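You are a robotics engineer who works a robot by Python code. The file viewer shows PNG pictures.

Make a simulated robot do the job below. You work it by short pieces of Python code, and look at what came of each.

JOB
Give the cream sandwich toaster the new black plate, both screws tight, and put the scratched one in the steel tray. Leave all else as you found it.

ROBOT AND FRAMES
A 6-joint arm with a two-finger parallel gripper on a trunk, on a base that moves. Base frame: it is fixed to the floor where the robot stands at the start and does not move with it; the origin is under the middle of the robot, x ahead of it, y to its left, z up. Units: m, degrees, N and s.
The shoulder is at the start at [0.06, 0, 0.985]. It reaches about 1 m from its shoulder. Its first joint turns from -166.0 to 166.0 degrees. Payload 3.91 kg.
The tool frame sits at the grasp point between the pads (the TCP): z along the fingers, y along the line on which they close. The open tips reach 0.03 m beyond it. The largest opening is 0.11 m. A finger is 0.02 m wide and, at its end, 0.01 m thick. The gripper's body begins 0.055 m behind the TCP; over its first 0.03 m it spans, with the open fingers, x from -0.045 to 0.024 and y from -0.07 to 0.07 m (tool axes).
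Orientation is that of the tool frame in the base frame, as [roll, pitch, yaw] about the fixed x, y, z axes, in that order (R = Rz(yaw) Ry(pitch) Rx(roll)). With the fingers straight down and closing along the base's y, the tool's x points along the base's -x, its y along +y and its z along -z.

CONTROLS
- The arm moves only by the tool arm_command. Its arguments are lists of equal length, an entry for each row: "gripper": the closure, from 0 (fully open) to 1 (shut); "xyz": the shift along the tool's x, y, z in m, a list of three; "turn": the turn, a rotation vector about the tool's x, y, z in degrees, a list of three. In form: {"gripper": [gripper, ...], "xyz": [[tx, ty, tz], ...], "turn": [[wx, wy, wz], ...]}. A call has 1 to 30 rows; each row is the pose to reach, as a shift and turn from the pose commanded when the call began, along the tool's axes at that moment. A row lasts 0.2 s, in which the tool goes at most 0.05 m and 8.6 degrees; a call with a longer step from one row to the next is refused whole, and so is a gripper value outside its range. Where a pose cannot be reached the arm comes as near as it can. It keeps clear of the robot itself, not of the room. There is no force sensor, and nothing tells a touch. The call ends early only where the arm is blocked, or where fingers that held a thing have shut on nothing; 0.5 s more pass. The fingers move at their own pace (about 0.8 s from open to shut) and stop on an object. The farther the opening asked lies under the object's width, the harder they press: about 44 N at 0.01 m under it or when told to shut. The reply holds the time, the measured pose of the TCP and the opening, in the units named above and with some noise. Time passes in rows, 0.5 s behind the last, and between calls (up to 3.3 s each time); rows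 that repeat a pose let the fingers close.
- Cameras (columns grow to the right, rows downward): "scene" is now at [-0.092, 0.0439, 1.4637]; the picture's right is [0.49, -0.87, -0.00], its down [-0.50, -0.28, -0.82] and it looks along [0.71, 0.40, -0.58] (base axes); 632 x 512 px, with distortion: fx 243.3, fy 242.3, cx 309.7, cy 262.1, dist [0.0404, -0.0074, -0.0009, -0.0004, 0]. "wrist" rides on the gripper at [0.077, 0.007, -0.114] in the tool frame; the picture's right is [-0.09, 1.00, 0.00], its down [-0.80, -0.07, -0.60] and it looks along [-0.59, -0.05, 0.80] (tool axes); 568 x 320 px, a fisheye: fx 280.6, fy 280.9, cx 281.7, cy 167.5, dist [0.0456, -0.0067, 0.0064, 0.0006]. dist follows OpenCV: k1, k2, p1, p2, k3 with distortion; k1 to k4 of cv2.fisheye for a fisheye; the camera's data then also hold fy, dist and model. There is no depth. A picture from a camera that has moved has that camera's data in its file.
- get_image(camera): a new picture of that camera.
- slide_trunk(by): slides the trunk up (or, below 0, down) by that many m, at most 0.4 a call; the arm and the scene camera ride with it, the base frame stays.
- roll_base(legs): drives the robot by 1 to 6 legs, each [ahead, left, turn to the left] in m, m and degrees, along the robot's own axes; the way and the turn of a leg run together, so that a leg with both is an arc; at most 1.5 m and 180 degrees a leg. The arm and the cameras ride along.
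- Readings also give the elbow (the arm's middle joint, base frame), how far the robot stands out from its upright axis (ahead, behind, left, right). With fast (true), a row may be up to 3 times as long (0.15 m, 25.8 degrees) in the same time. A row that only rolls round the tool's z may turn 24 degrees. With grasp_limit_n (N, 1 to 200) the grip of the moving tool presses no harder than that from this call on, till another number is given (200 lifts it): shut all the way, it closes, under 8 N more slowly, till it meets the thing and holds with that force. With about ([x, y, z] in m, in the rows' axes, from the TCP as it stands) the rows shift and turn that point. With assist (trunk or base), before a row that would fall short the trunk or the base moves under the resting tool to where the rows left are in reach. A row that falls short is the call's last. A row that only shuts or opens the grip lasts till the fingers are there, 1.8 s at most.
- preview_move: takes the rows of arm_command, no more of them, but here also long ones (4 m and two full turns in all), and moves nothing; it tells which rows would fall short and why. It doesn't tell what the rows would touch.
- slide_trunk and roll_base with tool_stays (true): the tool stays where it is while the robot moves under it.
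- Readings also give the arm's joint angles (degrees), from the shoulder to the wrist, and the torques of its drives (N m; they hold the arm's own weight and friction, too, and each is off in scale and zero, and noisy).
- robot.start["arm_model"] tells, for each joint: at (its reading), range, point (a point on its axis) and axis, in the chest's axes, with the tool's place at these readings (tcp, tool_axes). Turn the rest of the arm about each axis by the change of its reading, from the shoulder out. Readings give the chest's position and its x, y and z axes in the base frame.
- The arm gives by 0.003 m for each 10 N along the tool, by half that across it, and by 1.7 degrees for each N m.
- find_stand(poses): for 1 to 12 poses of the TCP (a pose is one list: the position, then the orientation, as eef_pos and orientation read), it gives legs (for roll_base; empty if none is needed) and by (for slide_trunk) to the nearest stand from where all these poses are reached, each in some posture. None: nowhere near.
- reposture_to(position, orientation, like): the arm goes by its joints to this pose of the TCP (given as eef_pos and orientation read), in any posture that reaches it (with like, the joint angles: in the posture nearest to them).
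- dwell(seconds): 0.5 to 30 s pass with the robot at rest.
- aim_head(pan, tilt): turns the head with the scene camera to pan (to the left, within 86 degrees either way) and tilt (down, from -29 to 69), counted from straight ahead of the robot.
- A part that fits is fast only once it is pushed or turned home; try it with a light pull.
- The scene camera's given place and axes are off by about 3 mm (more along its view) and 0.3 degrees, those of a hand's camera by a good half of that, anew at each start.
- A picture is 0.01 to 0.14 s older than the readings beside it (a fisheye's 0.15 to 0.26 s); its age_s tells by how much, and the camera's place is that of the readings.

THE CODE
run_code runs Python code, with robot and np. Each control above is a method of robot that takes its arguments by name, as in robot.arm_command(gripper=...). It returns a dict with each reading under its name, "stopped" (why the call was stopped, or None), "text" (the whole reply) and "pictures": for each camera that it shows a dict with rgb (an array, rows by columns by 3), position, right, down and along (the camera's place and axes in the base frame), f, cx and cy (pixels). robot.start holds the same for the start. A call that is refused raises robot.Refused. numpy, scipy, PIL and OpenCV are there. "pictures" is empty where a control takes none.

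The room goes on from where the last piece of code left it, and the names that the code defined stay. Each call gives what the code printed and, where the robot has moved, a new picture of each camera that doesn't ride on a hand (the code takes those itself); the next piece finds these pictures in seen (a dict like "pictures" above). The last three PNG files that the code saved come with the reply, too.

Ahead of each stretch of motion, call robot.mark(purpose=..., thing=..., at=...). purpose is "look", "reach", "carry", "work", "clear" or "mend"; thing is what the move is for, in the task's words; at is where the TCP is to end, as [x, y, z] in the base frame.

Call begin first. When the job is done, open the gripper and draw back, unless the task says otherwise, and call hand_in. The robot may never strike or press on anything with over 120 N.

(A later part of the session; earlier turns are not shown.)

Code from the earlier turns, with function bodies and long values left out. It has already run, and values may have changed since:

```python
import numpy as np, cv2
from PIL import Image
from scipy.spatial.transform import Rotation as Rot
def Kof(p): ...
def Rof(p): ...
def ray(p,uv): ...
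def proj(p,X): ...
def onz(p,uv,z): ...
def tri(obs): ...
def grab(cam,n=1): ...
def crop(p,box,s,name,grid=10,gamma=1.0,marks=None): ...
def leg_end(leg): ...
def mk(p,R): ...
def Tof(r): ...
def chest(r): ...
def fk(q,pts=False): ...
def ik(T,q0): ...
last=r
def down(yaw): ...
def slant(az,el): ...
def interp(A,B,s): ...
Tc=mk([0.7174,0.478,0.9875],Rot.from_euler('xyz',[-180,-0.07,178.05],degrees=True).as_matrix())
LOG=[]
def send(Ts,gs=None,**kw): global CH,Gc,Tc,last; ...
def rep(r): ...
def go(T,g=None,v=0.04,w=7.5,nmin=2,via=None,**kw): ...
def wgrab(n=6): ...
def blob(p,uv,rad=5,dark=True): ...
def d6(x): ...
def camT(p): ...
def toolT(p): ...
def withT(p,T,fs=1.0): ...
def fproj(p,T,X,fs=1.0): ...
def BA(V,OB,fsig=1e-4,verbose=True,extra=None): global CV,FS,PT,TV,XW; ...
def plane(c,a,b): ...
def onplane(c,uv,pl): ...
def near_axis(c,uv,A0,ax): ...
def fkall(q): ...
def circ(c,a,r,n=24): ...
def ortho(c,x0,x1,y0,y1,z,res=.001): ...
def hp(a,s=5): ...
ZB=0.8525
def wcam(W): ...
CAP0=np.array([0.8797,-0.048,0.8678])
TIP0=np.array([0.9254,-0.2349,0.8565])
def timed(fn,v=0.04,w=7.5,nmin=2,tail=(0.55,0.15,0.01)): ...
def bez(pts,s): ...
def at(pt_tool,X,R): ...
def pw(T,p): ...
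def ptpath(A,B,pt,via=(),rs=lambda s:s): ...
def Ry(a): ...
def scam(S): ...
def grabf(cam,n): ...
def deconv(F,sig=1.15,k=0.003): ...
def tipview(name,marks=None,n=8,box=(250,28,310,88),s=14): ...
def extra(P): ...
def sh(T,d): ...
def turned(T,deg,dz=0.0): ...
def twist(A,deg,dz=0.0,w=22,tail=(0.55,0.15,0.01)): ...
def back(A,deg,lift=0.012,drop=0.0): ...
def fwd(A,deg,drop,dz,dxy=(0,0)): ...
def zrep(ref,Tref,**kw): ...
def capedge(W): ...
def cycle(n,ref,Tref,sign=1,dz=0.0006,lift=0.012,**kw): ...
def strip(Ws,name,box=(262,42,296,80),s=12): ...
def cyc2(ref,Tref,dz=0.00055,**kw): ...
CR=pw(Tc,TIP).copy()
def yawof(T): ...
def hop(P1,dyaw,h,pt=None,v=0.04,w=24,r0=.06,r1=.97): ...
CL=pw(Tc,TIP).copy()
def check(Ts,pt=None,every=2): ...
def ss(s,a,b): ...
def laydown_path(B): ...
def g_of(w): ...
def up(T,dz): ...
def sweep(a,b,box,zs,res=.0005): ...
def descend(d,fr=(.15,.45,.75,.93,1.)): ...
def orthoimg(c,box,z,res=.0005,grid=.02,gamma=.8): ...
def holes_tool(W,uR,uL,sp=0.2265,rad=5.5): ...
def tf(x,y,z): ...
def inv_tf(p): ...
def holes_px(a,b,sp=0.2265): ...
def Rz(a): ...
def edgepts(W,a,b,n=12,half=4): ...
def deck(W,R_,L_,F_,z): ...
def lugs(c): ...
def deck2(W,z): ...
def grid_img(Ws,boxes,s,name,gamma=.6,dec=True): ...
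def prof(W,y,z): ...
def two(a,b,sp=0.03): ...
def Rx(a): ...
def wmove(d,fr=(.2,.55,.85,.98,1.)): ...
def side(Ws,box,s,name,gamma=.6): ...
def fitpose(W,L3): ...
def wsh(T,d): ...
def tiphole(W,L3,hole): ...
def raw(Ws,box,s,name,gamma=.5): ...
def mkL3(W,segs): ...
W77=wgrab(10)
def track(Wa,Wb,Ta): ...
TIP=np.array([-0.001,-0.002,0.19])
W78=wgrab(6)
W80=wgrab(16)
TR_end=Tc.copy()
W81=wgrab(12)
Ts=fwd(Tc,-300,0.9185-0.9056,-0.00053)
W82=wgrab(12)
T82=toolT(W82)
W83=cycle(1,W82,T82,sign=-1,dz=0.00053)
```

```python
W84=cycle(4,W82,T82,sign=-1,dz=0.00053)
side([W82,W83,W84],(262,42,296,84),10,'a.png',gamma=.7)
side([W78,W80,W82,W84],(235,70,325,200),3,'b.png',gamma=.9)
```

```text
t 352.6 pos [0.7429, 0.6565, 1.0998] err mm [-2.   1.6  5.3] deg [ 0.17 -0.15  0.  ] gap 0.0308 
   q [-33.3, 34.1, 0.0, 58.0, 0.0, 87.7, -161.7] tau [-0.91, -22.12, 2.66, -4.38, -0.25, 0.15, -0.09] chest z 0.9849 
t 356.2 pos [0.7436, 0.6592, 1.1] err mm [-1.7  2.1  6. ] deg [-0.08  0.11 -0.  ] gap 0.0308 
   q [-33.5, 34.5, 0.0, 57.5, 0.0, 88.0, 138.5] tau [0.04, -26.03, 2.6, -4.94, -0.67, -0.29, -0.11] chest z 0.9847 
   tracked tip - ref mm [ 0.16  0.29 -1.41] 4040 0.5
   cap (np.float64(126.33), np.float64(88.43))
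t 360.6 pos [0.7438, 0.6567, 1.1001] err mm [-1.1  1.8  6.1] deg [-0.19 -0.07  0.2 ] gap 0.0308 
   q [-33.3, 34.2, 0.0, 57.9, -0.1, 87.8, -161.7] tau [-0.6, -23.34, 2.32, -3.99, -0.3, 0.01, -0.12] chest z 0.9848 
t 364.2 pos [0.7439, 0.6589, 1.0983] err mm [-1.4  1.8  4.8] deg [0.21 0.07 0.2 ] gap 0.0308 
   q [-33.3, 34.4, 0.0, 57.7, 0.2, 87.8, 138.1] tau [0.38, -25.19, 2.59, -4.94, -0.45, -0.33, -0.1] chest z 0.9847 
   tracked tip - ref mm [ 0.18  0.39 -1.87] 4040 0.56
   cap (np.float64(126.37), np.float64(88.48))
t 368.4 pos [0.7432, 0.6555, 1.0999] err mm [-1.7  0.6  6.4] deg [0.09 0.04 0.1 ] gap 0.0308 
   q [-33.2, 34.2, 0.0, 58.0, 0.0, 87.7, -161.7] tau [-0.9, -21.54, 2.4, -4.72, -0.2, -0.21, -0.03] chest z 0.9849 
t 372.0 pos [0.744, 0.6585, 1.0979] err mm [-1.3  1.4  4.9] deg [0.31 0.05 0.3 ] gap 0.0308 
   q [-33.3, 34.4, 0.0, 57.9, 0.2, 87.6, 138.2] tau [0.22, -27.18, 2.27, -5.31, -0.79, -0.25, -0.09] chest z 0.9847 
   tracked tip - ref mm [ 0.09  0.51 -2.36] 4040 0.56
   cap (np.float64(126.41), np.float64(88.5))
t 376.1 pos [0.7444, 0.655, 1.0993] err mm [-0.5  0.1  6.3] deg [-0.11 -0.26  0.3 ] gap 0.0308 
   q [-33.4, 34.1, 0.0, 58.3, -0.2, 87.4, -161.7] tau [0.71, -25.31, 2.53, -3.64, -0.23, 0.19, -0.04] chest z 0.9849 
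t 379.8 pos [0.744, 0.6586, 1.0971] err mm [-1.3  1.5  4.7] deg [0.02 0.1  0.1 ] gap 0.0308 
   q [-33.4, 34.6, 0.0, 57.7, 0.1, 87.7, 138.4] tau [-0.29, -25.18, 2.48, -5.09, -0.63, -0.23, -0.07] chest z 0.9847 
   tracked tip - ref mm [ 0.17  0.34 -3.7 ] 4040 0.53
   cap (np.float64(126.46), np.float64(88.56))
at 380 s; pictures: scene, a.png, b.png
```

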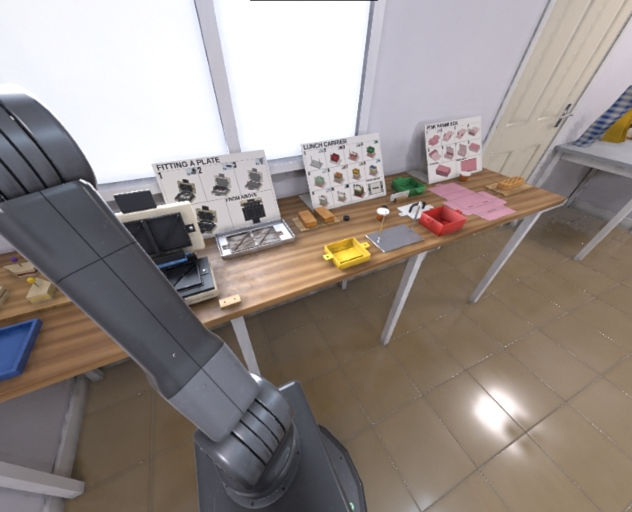

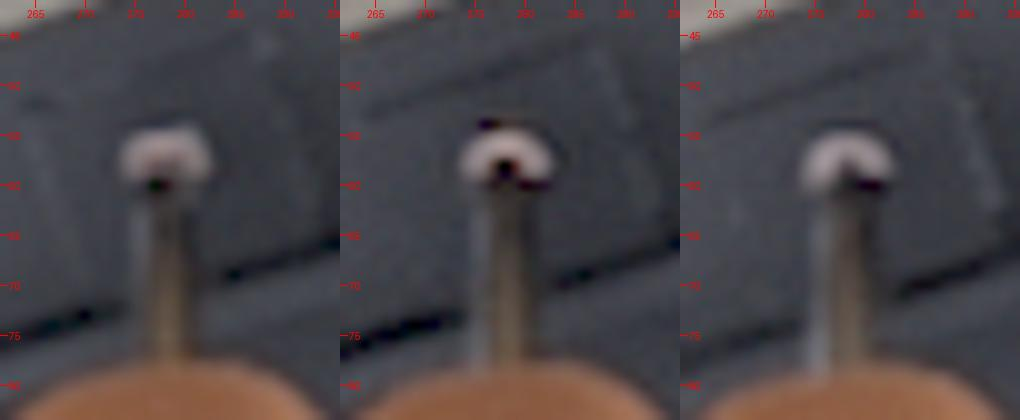

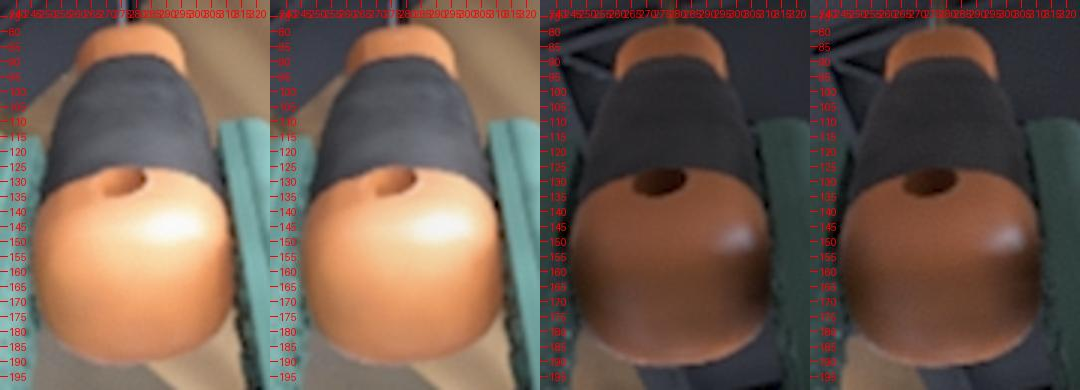

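```python
for i,(T,r) in enumerate(LOG):
    if abs(T[2,2]+1)<1e-3 and 1.085<T[2,3]<1.1:
        print(i,r['time_s'],pw(T,TIP).round(4),'z',r['eef_pos'][2],'yawerr',round((r['orientation'][2]-yawof(T)+180)%360-180,1),'j7',r['joint angles'][6],'tau7',r['joint torques'][6],'gap',r['finger_gap'])
```

```text
8 27.1 [0.7673 0.4318 0.9006] z 1.098 yawerr -0.1 j7 161.5 tau7 -0.15 gap 0.0313
9 28.9 [0.7663 0.4318 0.9006] z 1.0973 yawerr -0.2 j7 111.9 tau7 -0.03 gap 0.0313
10 30.8 [0.7663 0.4297 0.9012] z 1.0968 yawerr -0.1 j7 -18.3 tau7 -0.17 gap 0.0313
11 33.1 [0.7678 0.4313 0.9018] z 1.0964 yawerr -0.2 j7 -161.4 tau7 -0.12 gap 0.0313
13 41.1 [0.7674 0.4307 0.9024] z 1.0987 yawerr -0.2 j7 -161.7 tau7 -0.19 gap 0.0313
14 45.4 [0.7664 0.4313 0.9024] z 1.0992 yawerr -0.1 j7 138.8 tau7 -0.1 gap 0.0313
15 49.0 [0.7674 0.4307 0.903 ] z 1.0986 yawerr -0.1 j7 -161.5 tau7 -0.1 gap 0.0313
16 53.3 [0.7664 0.4313 0.903 ] z 1.0999 yawerr -0.1 j7 138.7 tau7 -0.1 gap 0.0313
17 57.0 [0.7674 0.4307 0.9036] z 1.0993 yawerr -0.1 j7 -161.8 tau7 -0.15 gap 0.0313
18 61.1 [0.7664 0.4313 0.9036] z 1.0993 yawerr -0.1 j7 138.5 tau7 -0.16 gap 0.0313
19 64.8 [0.7674 0.4307 0.9042] z 1.0999 yawerr -0.0 j7 -161.6 tau7 -0.15 gap 0.0313
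21 72.8 [0.7674 0.4307 0.9048] z 1.1003 yawerr -0.2 j7 -161.4 tau7 -0.14 gap 0.0312
23 80.8 [0.7674 0.4307 0.9053] z 1.1001 yawerr -0.1 j7 -161.5 tau7 -0.1 gap 0.0312
25 88.8 [0.7674 0.4307 0.9058] z 1.1004 yawerr -0.1 j7 -161.6 tau7 -0.09 gap 0.0308
27 96.7 [0.7674 0.4307 0.9058] z 1.0994 yawerr -0.2 j7 -161.4 tau7 -0.07 gap 0.0308
29 105.4 [0.7441 0.6569 0.9018] z 1.0977 yawerr -0.1 j7 -161.8 tau7 -0.15 gap 0.0308
30 109.6 [0.7432 0.6574 0.9018] z 1.0984 yawerr 0.3 j7 138.1 tau7 -0.08 gap 0.0308
31 113.3 [0.7441 0.6569 0.9023] z 1.097 yawerr 0.0 j7 -161.8 tau7 -0.14 gap 0.0308
32 117.5 [0.7432 0.6574 0.9023] z 1.0987 yawerr 0.0 j7 138.4 tau7 -0.11 gap 0.0308
33 121.2 [0.7441 0.6569 0.9029] z 1.0979 yawerr 0.1 j7 -161.8 tau7 -0.11 gap 0.0308
34 125.4 [0.7432 0.6574 0.9029] z 1.0994 yawerr -0.3 j7 138.8 tau7 -0.03 gap 0.0308
35 129.1 [0.7441 0.6569 0.9034] z 1.0995 yawerr -0.1 j7 -161.7 tau7 -0.11 gap 0.0308
36 133.5 [0.7432 0.6574 0.9034] z 1.0994 yawerr 0.0 j7 138.4 tau7 -0.21 gap 0.0308
37 137.1 [0.7441 0.6569 0.9039] z 1.0986 yawerr 0.0 j7 -161.7 tau7 -0.18 gap 0.0308
38 141.3 [0.7432 0.6574 0.9039] z 1.1004 yawerr 0.0 j7 138.5 tau7 -0.16 gap 0.0308
39 144.9 [0.7441 0.6569 0.9044] z 1.1001 yawerr -0.1 j7 -161.9 tau7 -0.18 gap 0.0308
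40 149.1 [0.7432 0.6574 0.9044] z 1.1009 yawerr -0.1 j7 138.6 tau7 -0.15 gap 0.0308
41 152.9 [0.7441 0.6569 0.9049] z 1.1008 yawerr 0.2 j7 -162.0 tau7 -0.17 gap 0.0308
42 157.3 [0.7432 0.6574 0.9049] z 1.1018 yawerr 0.1 j7 138.3 tau7 -0.04 gap 0.0308
43 161.3 [0.7441 0.6569 0.9054] z 1.1008 yawerr 0.1 j7 -161.8 tau7 -0.1 gap 0.0308
104 292.4 [0.7662 0.4297 0.9051] z 1.1006 yawerr 0.0 j7 138.3 tau7 -0.09 gap 0.0312
105 296.7 [0.7662 0.4297 0.9051] z 1.1017 yawerr 0.1 j7 -161.9 tau7 -0.21 gap 0.0312
106 300.5 [0.7662 0.4297 0.9045] z 1.0994 yawerr -0.1 j7 138.3 tau7 0.0 gap 0.0312
107 304.7 [0.7662 0.4297 0.9045] z 1.1011 yawerr -0.1 j7 -161.7 tau7 -0.12 gap 0.0312
108 308.4 [0.7662 0.4297 0.904 ] z 1.099 yawerr 0.2 j7 138.2 tau7 -0.15 gap 0.0312
109 312.5 [0.7662 0.4297 0.904 ] z 1.1005 yawerr 0.0 j7 -161.9 tau7 -0.08 gap 0.0312
110 316.4 [0.7662 0.4297 0.9035] z 1.0984 yawerr 0.0 j7 138.1 tau7 -0.11 gap 0.0311
111 320.8 [0.7662 0.4297 0.9035] z 1.0998 yawerr 0.3 j7 -162.2 tau7 -0.06 gap 0.0311
112 324.6 [0.7662 0.4297 0.903 ] z 1.0986 yawerr 0.0 j7 138.2 tau7 -0.16 gap 0.0308
113 328.9 [0.7662 0.4297 0.903 ] z 1.0983 yawerr 0.0 j7 -161.9 tau7 -0.05 gap 0.0308
114 332.6 [0.7662 0.4297 0.9024] z 1.0975 yawerr -0.1 j7 138.4 tau7 -0.08 gap 0.0308
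116 340.5 [0.7432 0.6564 0.9051] z 1.101 yawerr 0.0 j7 138.3 tau7 -0.12 gap 0.0308
117 344.7 [0.7432 0.6564 0.9051] z 1.1015 yawerr -0.1 j7 -161.7 tau7 -0.13 gap 0.0308
118 348.3 [0.7432 0.6564 0.9045] z 1.1003 yawerr 0.3 j7 138.1 tau7 -0.05 gap 0.0308
119 352.6 [0.7432 0.6564 0.9045] z 1.0998 yawerr 0.0 j7 -161.7 tau7 -0.09 gap 0.0308
120 356.2 [0.7432 0.6564 0.904 ] z 1.1 yawerr 0.0 j7 138.5 tau7 -0.11 gap 0.0308
121 360.6 [0.7432 0.6564 0.904 ] z 1.1001 yawerr 0.2 j7 -161.7 tau7 -0.12 gap 0.0308
122 364.2 [0.7432 0.6564 0.9035] z 1.0983 yawerr 0.2 j7 138.1 tau7 -0.1 gap 0.0308
123 368.4 [0.7432 0.6564 0.9035] z 1.0999 yawerr 0.1 j7 -161.7 tau7 -0.03 gap 0.0308
124 372.0 [0.7432 0.6564 0.903 ] z 1.0979 yawerr 0.3 j7 138.2 tau7 -0.09 gap 0.0308
125 376.1 [0.7432 0.6564 0.903 ] z 1.0993 yawerr 0.3 j7 -161.7 tau7 -0.04 gap 0.0308
126 379.8 [0.7432 0.6564 0.9024] z 1.0971 yawerr 0.1 j7 138.4 tau7 -0.07 gap 0.0308
at 380 s; pictures: none, as the robot has not moved
```

```python
def torq(n=8):
    R=[robot.get_image(camera='wrist') for _ in range(n)]
    return R
r=robot.get_image(camera='wrist');print([k for k in r.keys()])
send(back(Tc,300,lift=.012,drop=.0145),fast=True)
for k in range(3):
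    send(twist(Tc,-100,-0.0002,w=20),fast=True)
    if last['stopped'] or abs(last['joint torques'][6]+.1)>.2: break
W85=zrep(W82,T82);print(capedge(W85))
side([W82,W84,W85],(262,42,296,84),10,'a.png',gamma=.7)
side([W84,W85],(235,70,325,200),4,'b.png',gamma=.7)
```

```text
['stopped', 'text', 'taken', 'pictures']
t 384.2 pos [0.7439, 0.6568, 1.1002] err mm [-1.   1.9 10.3] deg [ 0.17 -0.15  0.  ] gap 0.0308 
   q [-33.2, 34.2, 0.0, 58.2, 0.0, 87.4, -161.7] tau [0.29, -19.27, 3.02, -2.38, 0.09, 0.25, -0.08] chest z 0.9849 
t 386.4 pos [0.7394, 0.6552, 1.0973] err mm [-2.   0.2  7.6] deg [-0.06 -0.22  0.  ] gap 0.0308 
   q [-33.6, 33.7, 0.0, 59.2, -0.2, 86.9, -61.4] tau [-0.49, -21.95, 2.38, -3.41, -0.24, -0.05, -0.03] chest z 0.9847 
t 388.2 pos [0.7408, 0.659, 1.0961] err mm [-1.4  0.6  6.6] deg [0.09 0.3  0.3 ] gap 0.0308 
   q [-33.6, 34.3, 0.0, 58.3, 0.2, 87.6, 38.3] tau [0.58, -22.5, 2.23, -2.77, -0.23, -0.25, -0.01] chest z 0.9847 
t 390.2 pos [0.7436, 0.6574, 1.0974] err mm [-1.7  0.3  8.1] deg [ 0.2  -0.03  1.6 ] gap 0.0308 
   q [-33.4, 34.4, 0.0, 58.1, 0.2, 87.3, 136.8] tau [1.81, -22.47, 2.06, -2.89, -0.22, 0.05, 0.85] chest z 0.9847 
   tracked tip - ref mm [ 0.12  0.5  -3.19] 4040 0.58
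(np.float64(126.55), np.float64(88.56))
at 390 s; pictures: scene, a.png, b.png
```

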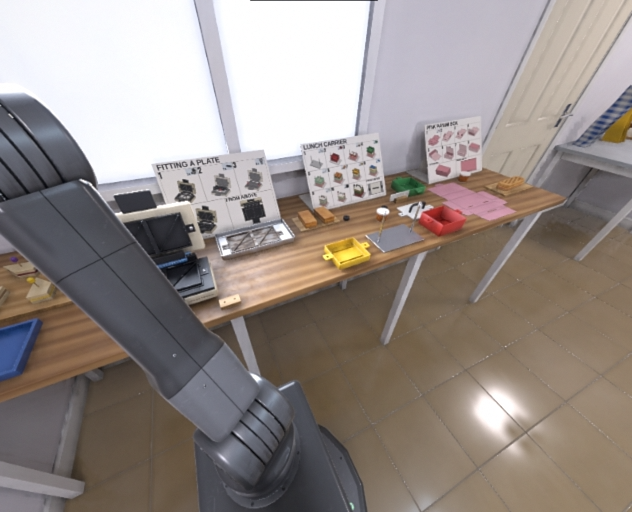

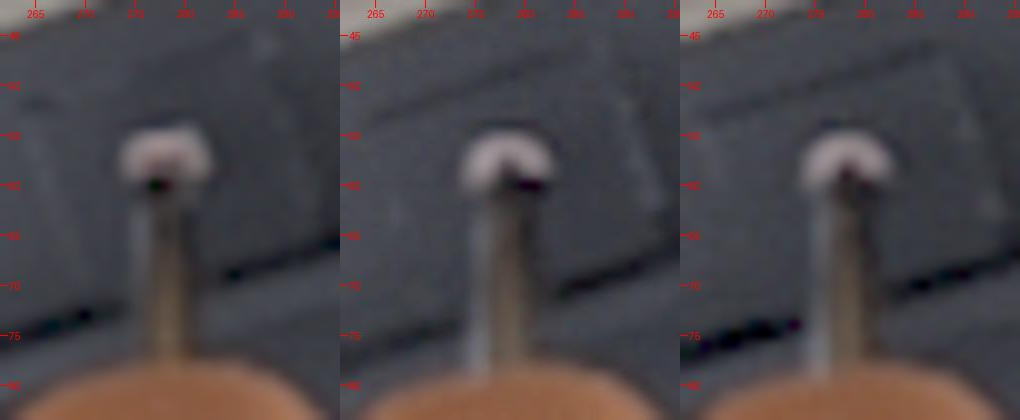

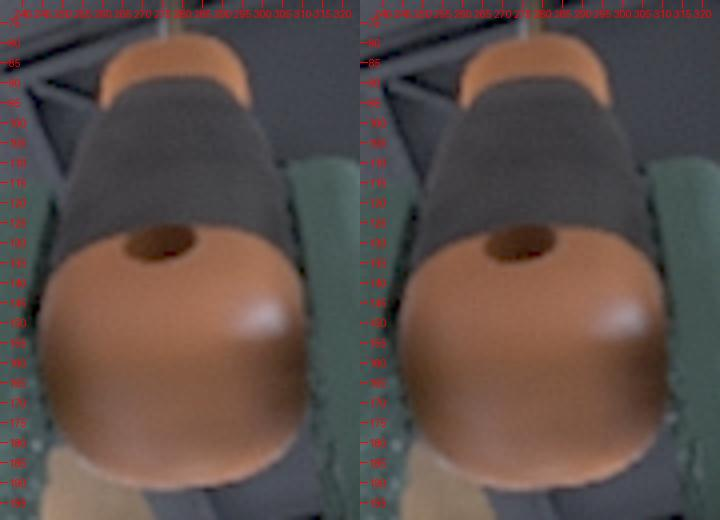

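```python
send([turned(Tc,-d) for d in (2,4,5,5.01)])
W86=zrep(W82,T82);print(capedge(W86))
side([W84,W85,W86],(262,42,296,84),10,'a.png',gamma=.7)
side([W85,W86],(235,70,325,200),4,'b.png',gamma=.7)
```

```text
t 391.1 pos [0.7437, 0.6573, 1.0974] err mm [-1.7  0.4  8.1] deg [ 0.1  -0.02  1.71] gap 0.0308 
   q [-33.4, 34.4, 0.0, 58.1, 0.1, 87.3, 141.7] tau [0.56, -21.22, 2.64, -4.32, -0.26, -0.07, 0.93] chest z 0.9847 
   tracked tip - ref mm [ 0.23  0.55 -3.42] 4040 0.72
(np.float64(126.52), np.float64(88.56))
at 391 s; pictures: scene, a.png, b.png
```

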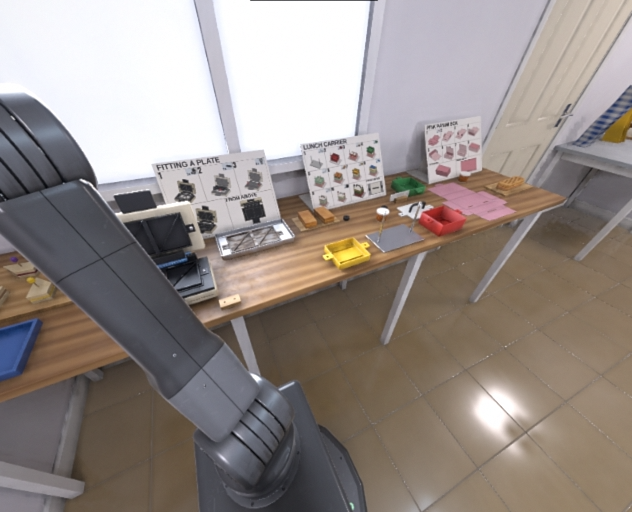

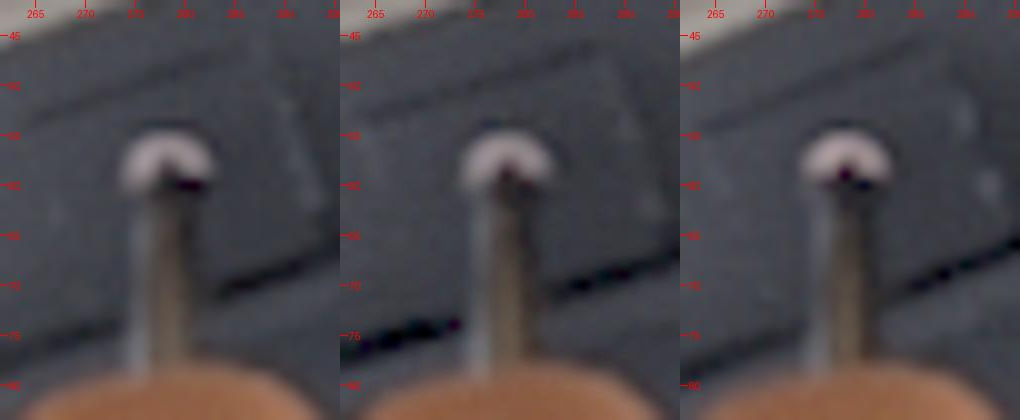

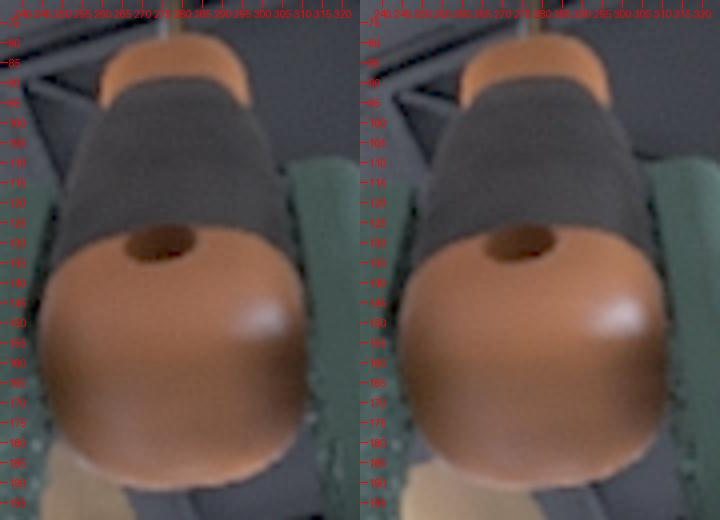

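```python
send([turned(Tc,-d) for d in (3,8,11,12,12.01)])
W87=wgrab(8);print(capedge(W87))
side([W85,W86,W87],(262,42,296,84),10,'a.png',gamma=.7)
side([W85,W87],(235,70,325,200),4,'b.png',gamma=.7)
```

```text
t 392.2 pos [0.7439, 0.6574, 1.0974] err mm [-1.6  1.   8.1] deg [ 0.09 -0.04  1.92] gap 0.0308 
   q [-33.4, 34.5, 0.0, 58.0, 0.0, 87.4, 153.5] tau [0.63, -22.17, 2.72, -3.24, -0.2, -0.22, 1.01] chest z 0.9847 
(np.float64(126.49), np.float64(88.6))
at 392 s; pictures: scene, a.png, b.png
```

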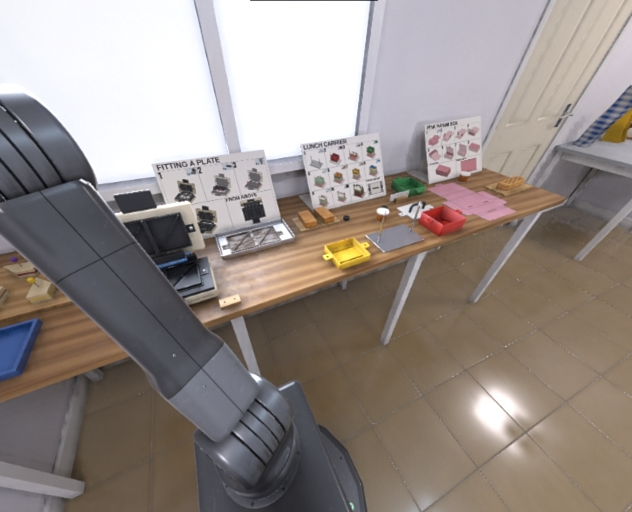

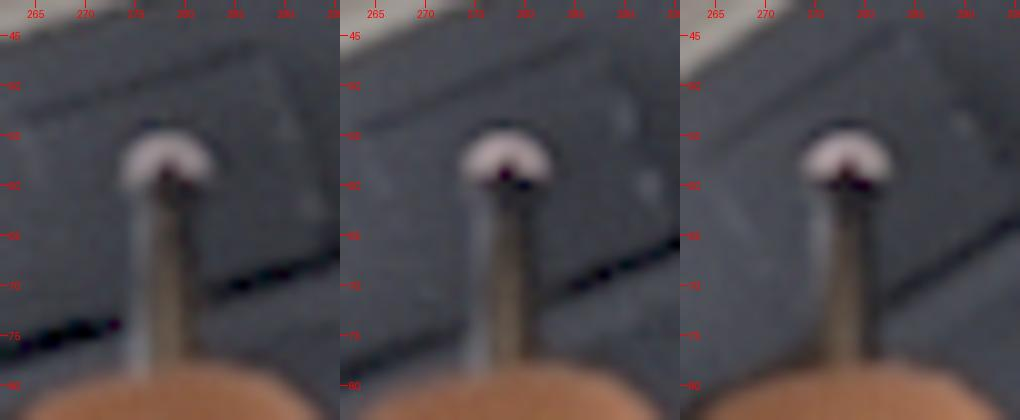

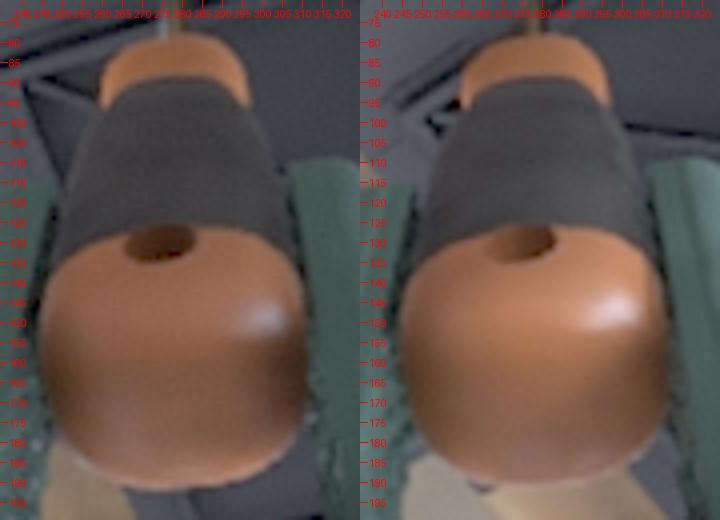

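```python
PR=pw(TR_end,TIP)
A0=Tc.copy()
L=[turned(A0,1.0,.007),turned(A0,1.8,.016)]
Tc=L[-1].copy()
H=hop([*PR[:2],0.9135],335-yawof(Tc),0.955,r0=.02,r1=.93)
Tc=A0
Ts=L+H[:-1]+[turned(H[-1],0,-d) for d in (.003,.008,.012,.0135)]
print(len(Ts));check(Ts,TIP,3)
robot.mark(purpose="reach",thing="right screw",at=Ts[-1][:3,3].tolist())
send(Ts,fast=True)
W88=wgrab(8);print(capedge(W88))
side([W77,W88],(262,42,296,84),12,'a.png',gamma=.7)
```

```text
20
0 [-33.  35.   0.  57.   0.  88. 154.] 0.0 [0.745 0.656 1.096] [0.743 0.656 0.906] wrist [0.745 0.656 1.301] housing [0.685 0.73  1.301]
3 [-33.  34.   0.  55.   0.  91. 127.] 0.0 [0.745 0.656 1.12 ] [0.743 0.655 0.93 ] wrist [0.745 0.656 1.325] housing [0.685 0.73  1.325]
6 [-31.  32.   0.  55.   0.  93.  55.] 0.0 [0.746 0.631 1.137] [0.746 0.629 0.947] wrist [0.746 0.631 1.342] housing [0.688 0.707 1.342]
9 [-24.  28.   0.  61.   0.  91. -22.] 0.0 [0.751 0.556 1.139] [0.753 0.555 0.949] wrist [0.751 0.556 1.344] housing [0.704 0.638 1.344]
12 [ -14.   26.    0.   66.    0.   88. -103.] 0.0 [0.762 0.462 1.126] [0.763 0.464 0.936] wrist [0.762 0.462 1.331] housing [0.729 0.551 1.331]
15 [ -10.   26.    0.   69.    0.   85. -139.] 0.0 [0.766 0.427 1.104] [0.766 0.43  0.914] wrist [0.766 0.428 1.309] housing [0.74  0.519 1.309]
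18 [ -10.   27.    0.   70.    0.   83. -139.] 0.0 [0.766 0.427 1.092] [0.766 0.43  0.902] wrist [0.766 0.428 1.297] housing [0.74  0.519 1.296]
19 [ -10.   27.    0.   71.    0.   83. -139.] 0.0 [0.766 0.427 1.09 ] [0.766 0.43  0.9  ] wrist [0.766 0.428 1.295] housing [0.74  0.519 1.295]
t 396.4 pos [0.7645, 0.4288, 1.0976] err mm [-1.8  1.4  7.6] deg [-0.17 -0.36 -0.1 ] gap 0.0308 
   q [-10.3, 25.9, 0.0, 70.8, -0.2, 82.9, -138.4] tau [0.66, -19.82, 2.41, -3.32, -0.3, 0.02, -0.21] chest z 0.9849 
(np.float64(126.64), np.float64(88.72))
at 396 s; pictures: scene, a.png
```

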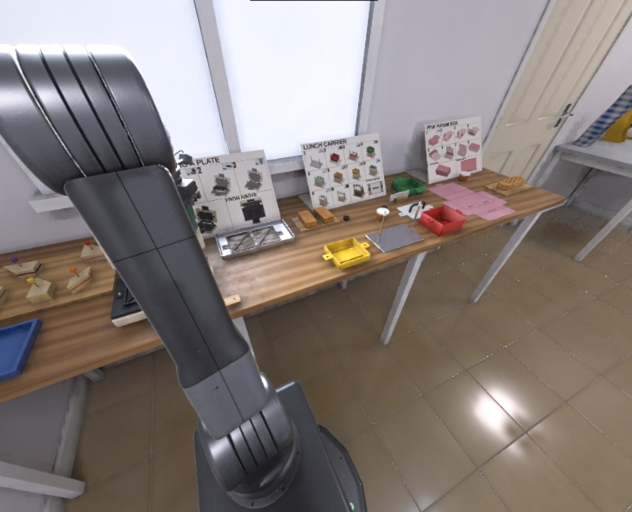

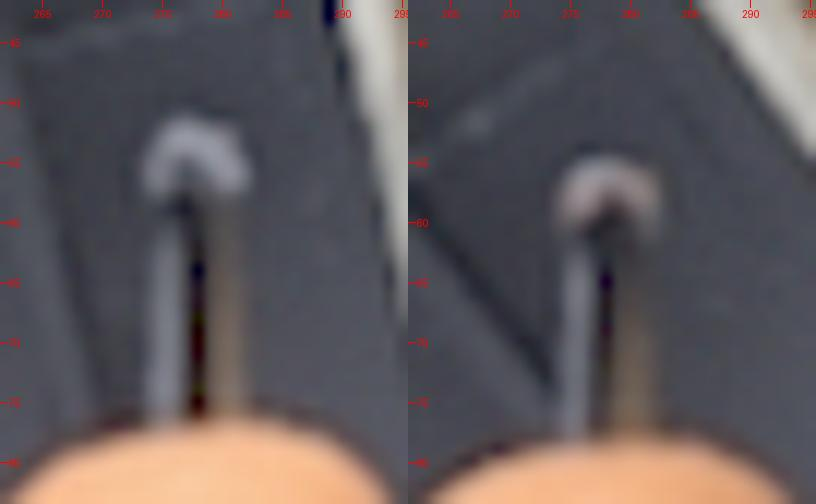

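```python
robot.mark(purpose="work",thing="right screw",at=Tc[:3,3].tolist())
def tq():
    ye=(last['orientation'][2]-yawof(Tc)+180)%360-180
    return .7*(last['joint torques'][6]+.1)+.3*ye/1.7
for k in range(3):
    send(twist(Tc,-100,-0.0003,w=20),fast=True);print('   torque',round(tq(),2))
    if last['stopped'] or tq()>.2: break
W89=wgrab(8);print(capedge(W89))
side([W88,W89],(262,42,296,84),12,'a.png',gamma=.7)
```

```text
t 398.4 pos [0.7619, 0.4311, 1.0959] err mm [-2.1  1.1  6.2] deg [-0.17 -0.25 -0.  ] gap 0.0308 
   q [-10.6, 25.8, 0.0, 71.0, -0.2, 83.1, -38.3] tau [0.41, -18.51, 2.51, -4.65, -0.28, -0.1, -0.05] chest z 0.9846 
   torque 0.03
t 400.4 pos [0.765, 0.433, 1.0978] err mm [-1.9  1.2  8.4] deg [ 0.21 -0.07  0.6 ] gap 0.0308 
   q [-10.5, 26.2, 0.0, 70.3, 0.2, 83.4, 61.0] tau [1.5, -18.7, 2.72, -4.67, -0.76, 0.2, 0.09] chest z 0.9846 
   torque 0.24
(np.float64(126.68), np.float64(88.59))
at 400 s; pictures: scene, a.png
```

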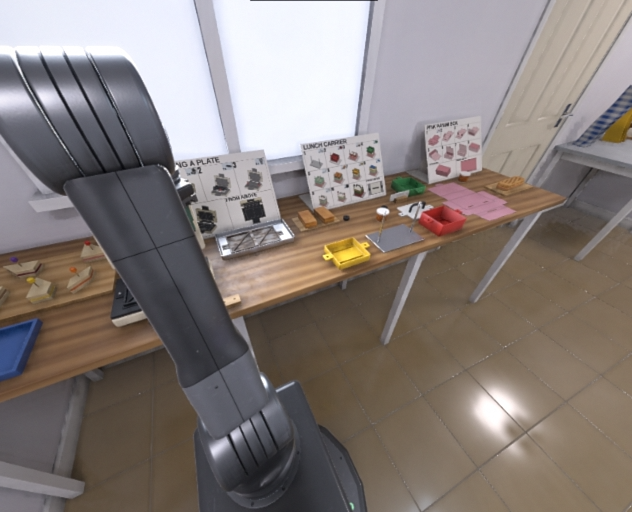

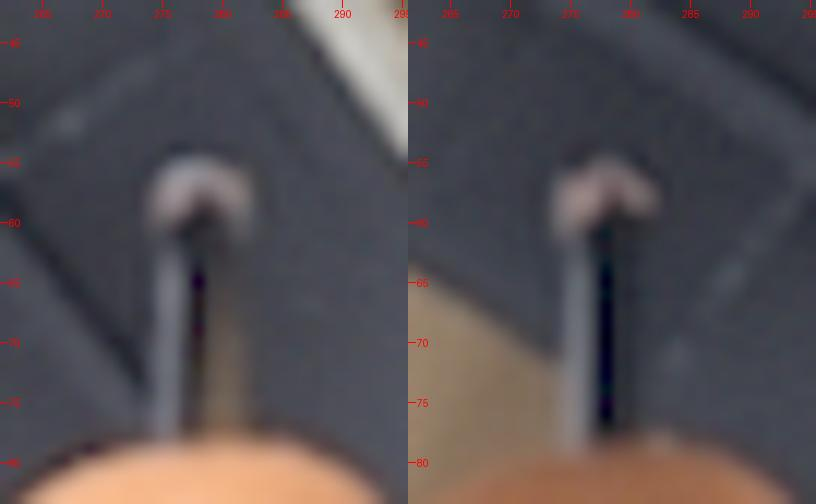

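```python
send(twist(Tc,-82,-0.0003,w=18),fast=True);print('   torque',round(tq(),2))
W90=wgrab(8);print(capedge(W90))
side([W80,W90],(262,42,296,84),12,'a.png',gamma=.7)
```

```text
t 402.5 pos [0.767, 0.4304, 1.0975] err mm [-1.4  1.1  8.4] deg [-0.07 -0.44  1.6 ] gap 0.0308 
   q [-10.4, 26.2, 0.0, 70.3, -0.1, 83.0, 141.9] tau [2.02, -17.2, 2.85, -3.33, -0.41, 0.16, 0.81] chest z 0.9847 
   torque 0.92
(np.float64(126.7), np.float64(88.7))
at 402 s; pictures: scene, a.png
```

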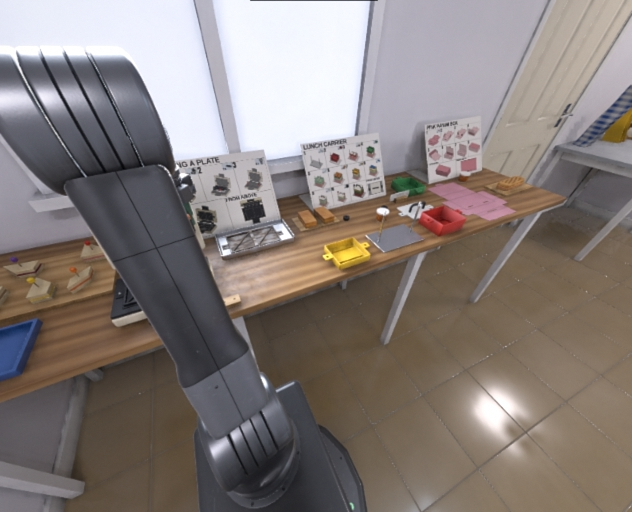

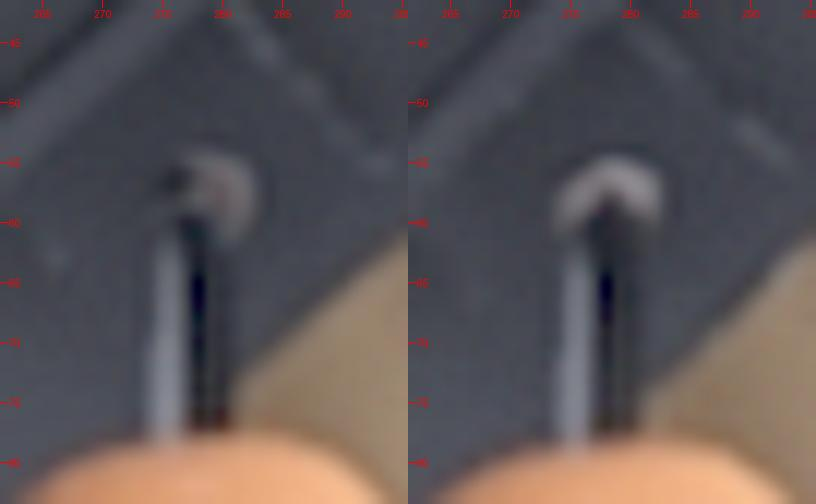

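```python
send([turned(Tc,-d) for d in (4,11,17,20,20.01)]);print('   torque',round(tq(),2))
W91=wgrab(8);print(capedge(W91))
side([W90,W91],(262,42,296,84),12,'a.png',gamma=.7)
for i in range(43,50):
    T,r=LOG[i];print(i,r['time_s'],T[:3,3].round(4),pw(T,TIP).round(4),r['eef_pos'],r['orientation'],r['finger_gap'],r['joint angles'])
for i in range(96,104):
    T,r=LOG[i];print(i,r['time_s'],T[:3,3].round(4),pw(T,TIP).round(4),r['eef_pos'],r['orientation'],r['finger_gap'],r['joint angles'])
print(TIP0,CAP0,ZB)
```

```text
t 403.6 pos [0.767, 0.43, 1.0985] err mm [-1.1  1.5  9.4] deg [ 0.2  -0.11  2.31] gap 0.0308 
   q [-10.2, 26.3, 0.0, 70.1, 0.2, 83.3, 160.9] tau [1.79, -18.2, 2.45, -2.28, -0.25, 0.23, 1.07] chest z 0.9847 
   torque 1.23
(np.float64(126.68), np.float64(88.74))
43 161.3 [0.7457 0.6554 1.0954] [0.7441 0.6569 0.9054] [0.7431, 0.6555, 1.1008] [179.9, 0.1, 21.1] 0.0308 [-33.2, 34.2, 0.0, 57.8, 0.1, 88.1, -161.8]
44 167.4 [ 0.883  -0.0701  0.9431] [ 0.9254 -0.2343  0.8574] [0.8812, -0.069, 0.9456] [179.3, -63.5, -75.6] 0.0308 [29.3, 56.9, 0.0, 73.8, -91.1, 45.6, -58.1]
45 169.4 [ 0.8786 -0.0521  0.8755] [ 0.921  -0.2164  0.7898] [0.8768, -0.0515, 0.8767] [-179.7, -63.7, -76.4] 0.0319 [28.8, 62.1, 0.0, 76.7, -98.9, 46.7, -46.2]
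46 172.0 [ 0.8786 -0.0521  0.9205] [ 0.921  -0.2164  0.8348] [0.8775, -0.0511, 0.9222] [180.0, -63.5, -76.2] 0.0499 [28.3, 57.8, 0.0, 76.4, -93.9, 46.4, -52.9]
47 176.5 [0.766 0.428 0.96 ] [0.7679 0.4292 0.77  ] [0.7653, 0.4275, 0.961] [-179.9, 0.1, -83.9] 0.023 [-10.0, 33.3, 0.0, 83.1, 0.0, 63.4, -80.0]
48 177.8 [0.767  0.4296 0.9336] [0.7689 0.4308 0.7436] [0.7668, 0.4298, 0.9356] [179.9, 0.0, -84.0] 0.0167 [-10.3, 35.5, 0.0, 84.4, 0.0, 60.1, -79.7]
49 179.6 [0.767  0.4296 0.9336] [0.7689 0.4308 0.7436] [0.7671, 0.4302, 0.9361] [-179.9, -0.3, -84.0] 0.0082 [-10.5, 35.5, 0.0, 84.4, -0.3, 59.9, -79.4]
96 268.7 [0.766  0.431  0.9331] [0.7679 0.4322 0.7431] [0.7663, 0.4322, 0.9343] [-180.0, 0.0, -84.1] 0.0081 [-10.6, 35.6, 0.0, 84.5, 0.0, 59.9, -79.4]
97 271.1 [0.766  0.431  0.9571] [0.7679 0.4322 0.7671] [0.7644, 0.4318, 0.9585] [-180.0, 0.0, -84.1] 0.0222 [-10.5, 33.6, 0.0, 83.1, 0.0, 63.3, -79.4]
98 274.5 [ 0.878 -0.034  0.905] [ 0.9209 -0.2003  0.8238] [0.8776, -0.0357, 0.9066] [179.3, -65.1, -75.8] 0.0554 [26.8, 59.1, 0.0, 78.0, -96.8, 49.0, -48.3]
99 276.2 [ 0.8775 -0.0416  0.8762] [ 0.9199 -0.2058  0.7905] [0.8757, -0.0436, 0.8775] [179.5, -63.6, -75.8] 0.0584 [27.9, 61.7, 0.0, 77.5, -98.0, 47.5, -46.4]
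100 277.2 [ 0.8775 -0.0416  0.8762] [ 0.9199 -0.2058  0.7905] [0.8754, -0.0421, 0.8772] [-179.8, -63.6, -76.5] 0.0325 [27.9, 61.6, 0.0, 77.6, -98.2, 47.5, -46.0]
101 281.7 [0.7867 0.3355 1.0634] [0.7756 0.4099 0.8889] [0.7855, 0.334, 1.0666] [180.0, 22.7, -80.0] 0.0325 [9.8, 32.2, 0.0, 65.2, 22.0, 88.5, -105.6]
102 284.8 [0.785  0.3455 1.0395] [0.7868 0.3468 0.8495] [0.7841, 0.3442, 1.0445] [-179.9, 0.0, -79.6] 0.0325 [-0.5, 29.9, 0.0, 74.0, 0.0, 76.1, -93.7]
103 287.9 [0.7669 0.4276 1.109 ] [0.766  0.4297 0.919 ] [0.7672, 0.4274, 1.1094] [-179.7, 0.0, -2.0] 0.0312 [-10.0, 25.7, 0.0, 68.8, 0.2, 85.5, -161.8]
[ 0.9254 -0.2349  0.8565] [ 0.8797 -0.048   0.8678] 0.8525
at 404 s; pictures: scene, a.png
```

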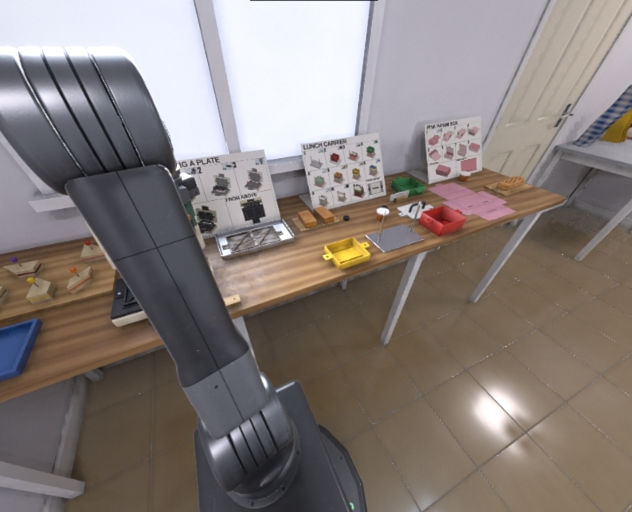

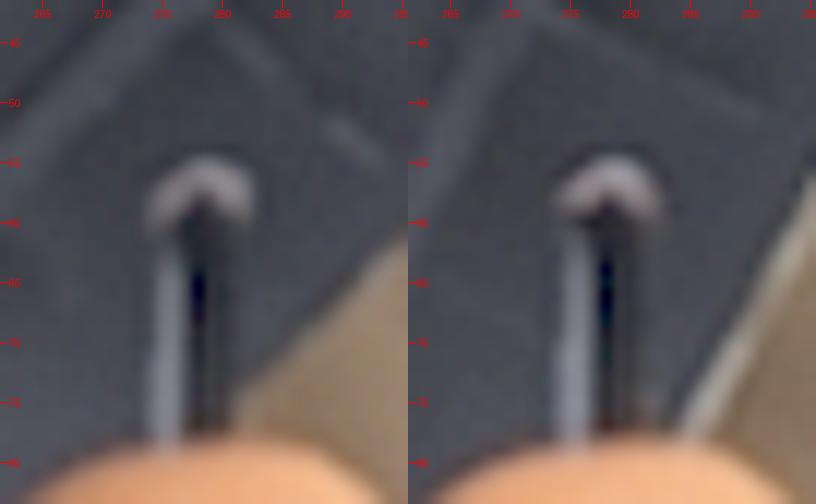

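```python
B=at(TIP,[TIP0[0]-0.0003,TIP0[1]+0.001,ZB+0.004],slant(-76.2,26.5))
L=[turned(Tc,1.0,.007),turned(Tc,1.9,.016)]
A=L[-1];P0=pw(A,TIP);roll0=283.8-yawof(A);print(roll0,P0)
def fn(s):
    R=slant(-76.2,90-63.5*ss(s,.35,1.0))@Rot.from_euler('z',roll0*(1-ss(s,.0,.78)),degrees=True).as_matrix()
    return at(TIP,bez([P0,[*P0[:2],0.98],[0.78,0.33,0.97],[0.82,0.15,0.97],[0.92,-0.22,0.99],pw(B,TIP)],s),R)
print(np.abs(fn(0)-A).max(),np.abs(fn(1)-B).max())
# slow down toward the bench
def timed2(fn,vf,w,tail=(0.55,0.15,0.01)):
    S=np.linspace(0,1,401);P=[fn(s) for s in S]
    c=np.r_[0,np.cumsum([max(np.linalg.norm(pw(b,TIP)-pw(a,TIP))/vf(s),np.degrees(Rot.from_matrix(a[:3,:3].T@b[:3,:3]).magnitude())/w,1e-9) for a,b,s in zip(P,P[1:],S)])]
    n=1
    while True:
        wts=np.r_[np.minimum(1,np.arange(1,n+1)/2.5),tail]
        if wts.sum()>=c[-1]: break
        n+=1
    return [fn(s) for s in np.interp(np.cumsum(wts)/wts.sum()*c[-1],c,S)]
Ts=L+timed2(fn,lambda s:0.06-0.038*ss(s,.75,1),19)
print(len(Ts));check(Ts,TIP,1)
```

```text
248.90999999999997 [0.7662 0.4297 0.9151]
1.2212453270876722e-15 0.0
25
0 [-10.  27.   0.  70.  -0.  84. 162.] 0.0 [0.768 0.429 1.096] [0.766 0.43  0.906] wrist [0.768 0.429 1.301] housing [0.741 0.52  1.301]
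1 [-10.  27.   0.  69.  -0.  85. 161.] 0.0 [0.768 0.429 1.105] [0.766 0.43  0.915] wrist [0.768 0.429 1.31 ] housing [0.742 0.52  1.31 ]
2 [-10.  26.   0.  66.  -0.  88. 155.] 0.0 [0.769 0.424 1.124] [0.767 0.425 0.934] wrist [0.769 0.424 1.329] housing [0.743 0.516 1.329]
3 [ -8.  26.   0.  64.  -0.  90. 139.] 0.0 [0.771 0.411 1.138] [0.769 0.411 0.948] wrist [0.771 0.411 1.343] housing [0.748 0.503 1.343]
4 [ -6.  26.   0.  63.  -0.  91. 118.] 0.0 [0.775 0.392 1.146] [0.773 0.392 0.956] wrist [0.775 0.392 1.351] housing [0.755 0.485 1.351]
5 [-4. 26.  0. 62. -0. 92. 97.] 0.0 [0.778 0.372 1.151] [0.776 0.371 0.961] wrist [0.778 0.372 1.356] housing [0.762 0.466 1.356]
6 [-1. 27.  0. 61. -0. 93. 75.] 0.0 [0.782 0.35  1.154] [0.781 0.348 0.964] wrist [0.782 0.35  1.359] housing [0.77  0.444 1.359]
7 [ 2. 27.  0. 59. -0. 93. 54.] 0.0 [0.787 0.326 1.156] [0.786 0.324 0.966] wrist [0.787 0.326 1.361] housing [0.78  0.421 1.361]
8 [ 4. 28.  0. 58. -0. 94. 32.] 0.0 [0.792 0.3   1.158] [0.792 0.297 0.968] wrist [0.792 0.3   1.363] housing [0.789 0.395 1.363]
9 [ 7. 29.  0. 57. -1. 94. 11.] 0.0 [0.797 0.274 1.159] [0.798 0.268 0.969] wrist [0.795 0.279 1.364] housing [0.797 0.374 1.361]
10 [ 9. 30.  0. 56. -4. 93. -9.] 0.0 [0.801 0.25  1.159] [0.805 0.236 0.969] wrist [0.798 0.263 1.363] housing [0.802 0.358 1.357]
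11 [ 10.  31.   0.  56.  -7.  91. -29.] 0.0 [0.806 0.225 1.158] [0.814 0.2   0.97 ] wrist [0.8   0.251 1.361] housing [0.807 0.345 1.349]
12 [ 11.  31.   0.  57. -11.  88. -48.] 0.0 [0.812 0.199 1.155] [0.823 0.161 0.969] wrist [0.802 0.24  1.355] housing [0.81  0.333 1.337]
13 [ 12.  32.   0.  58. -17.  84. -66.] 0.0 [0.818 0.171 1.149] [0.834 0.116 0.968] wrist [0.803 0.232 1.344] housing [0.813 0.322 1.317]
14 [ 13.  33.   0.  61. -23.  78. -82.] 0.0 [0.826 0.139 1.138] [0.847 0.063 0.965] wrist [0.806 0.222 1.324] housing [0.814 0.309 1.286]
15 [ 15.  35.   0.  65. -32.  70. -93.] 0.0 [0.835 0.104 1.121] [0.861 0.005 0.96 ] wrist [0.809 0.211 1.294] housing [0.813 0.292 1.244]
16 [ 17.  37.   0.  69. -42.  62. -96.] 0.0 [0.845 0.067 1.099] [ 0.876 -0.052  0.954] wrist [0.813 0.196 1.255] housing [0.81  0.269 1.194]
17 [ 20.  41.   0.  72. -54.  55. -90.] 0.0 [0.855 0.028 1.071] [ 0.891 -0.108  0.943] wrist [0.819 0.176 1.208] housing [0.804 0.238 1.138]
18 [ 23.  45.   0.  74. -66.  50. -80.] 0.0 [ 0.865 -0.007  1.04 ] [ 0.904 -0.156  0.929] wrist [0.825 0.155 1.16 ] housing [0.797 0.204 1.083]
19 [ 26.  49.   0.  74. -77.  47. -71.] 0.0 [ 0.873 -0.036  1.01 ] [ 0.914 -0.193  0.912] wrist [0.831 0.135 1.116] housing [0.791 0.173 1.039]
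20 [ 28.  53.   0.  73. -84.  46. -65.] 0.0 [ 0.878 -0.055  0.983] [ 0.92  -0.217  0.892] wrist [0.835 0.12  1.079] housing [0.786 0.15  1.004]
21 [ 29.  56.   0.  73. -89.  46. -60.] 0.0 [ 0.882 -0.066  0.958] [ 0.924 -0.23   0.872] wrist [0.838 0.111 1.05 ] housing [0.783 0.136 0.977]
22 [ 29.  57.   0.  73. -91.  46. -58.] 0.0 [ 0.883 -0.069  0.946] [ 0.925 -0.233  0.86 ] wrist [0.839 0.109 1.037] housing [0.782 0.132 0.965]
23 [ 29.  58.   0.  73. -91.  46. -58.] 0.0 [ 0.883 -0.07   0.942] [ 0.925 -0.234  0.857] wrist [0.839 0.109 1.034] housing [0.781 0.131 0.962]
24 [ 29.  58.   0.  73. -91.  46. -58.] 0.0 [ 0.883 -0.07   0.942] [ 0.925 -0.234  0.856] wrist [0.839 0.109 1.034] housing [0.781 0.131 0.962]
at 404 s; pictures: none, as the robot has not moved
```

```python
robot.mark(purpose="carry",thing="screwdriver",at=[0.8786,-0.0521,0.8755])
send(Ts,fast=True)
W92=wgrab(6);print(capedge(W92))
Image.fromarray(np.clip(W92['rgb'],0,255).astype(np.uint8)).resize((1136,640),Image.LANCZOS).save('b.png')
S9=grab('scene',8)
crop(S9,(95,180,315,340),5,'a.png',grid=20,gamma=.7)
```

```text
t 409.5 pos [0.8817, -0.0701, 0.9438] err mm [-1.  -0.4  1.6] deg [-0.03  0.13 -0.17] gap 0.0308 
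   q [29.3, 57.1, 0.0, 73.7, -91.1, 45.7, -57.7] tau [-1.08, -41.41, 2.95, -6.71, -0.64, 0.69, -0.14] chest z 0.9846 
(np.float64(126.61), np.float64(88.75))
at 410 s; pictures: scene, b.png, a.png
```

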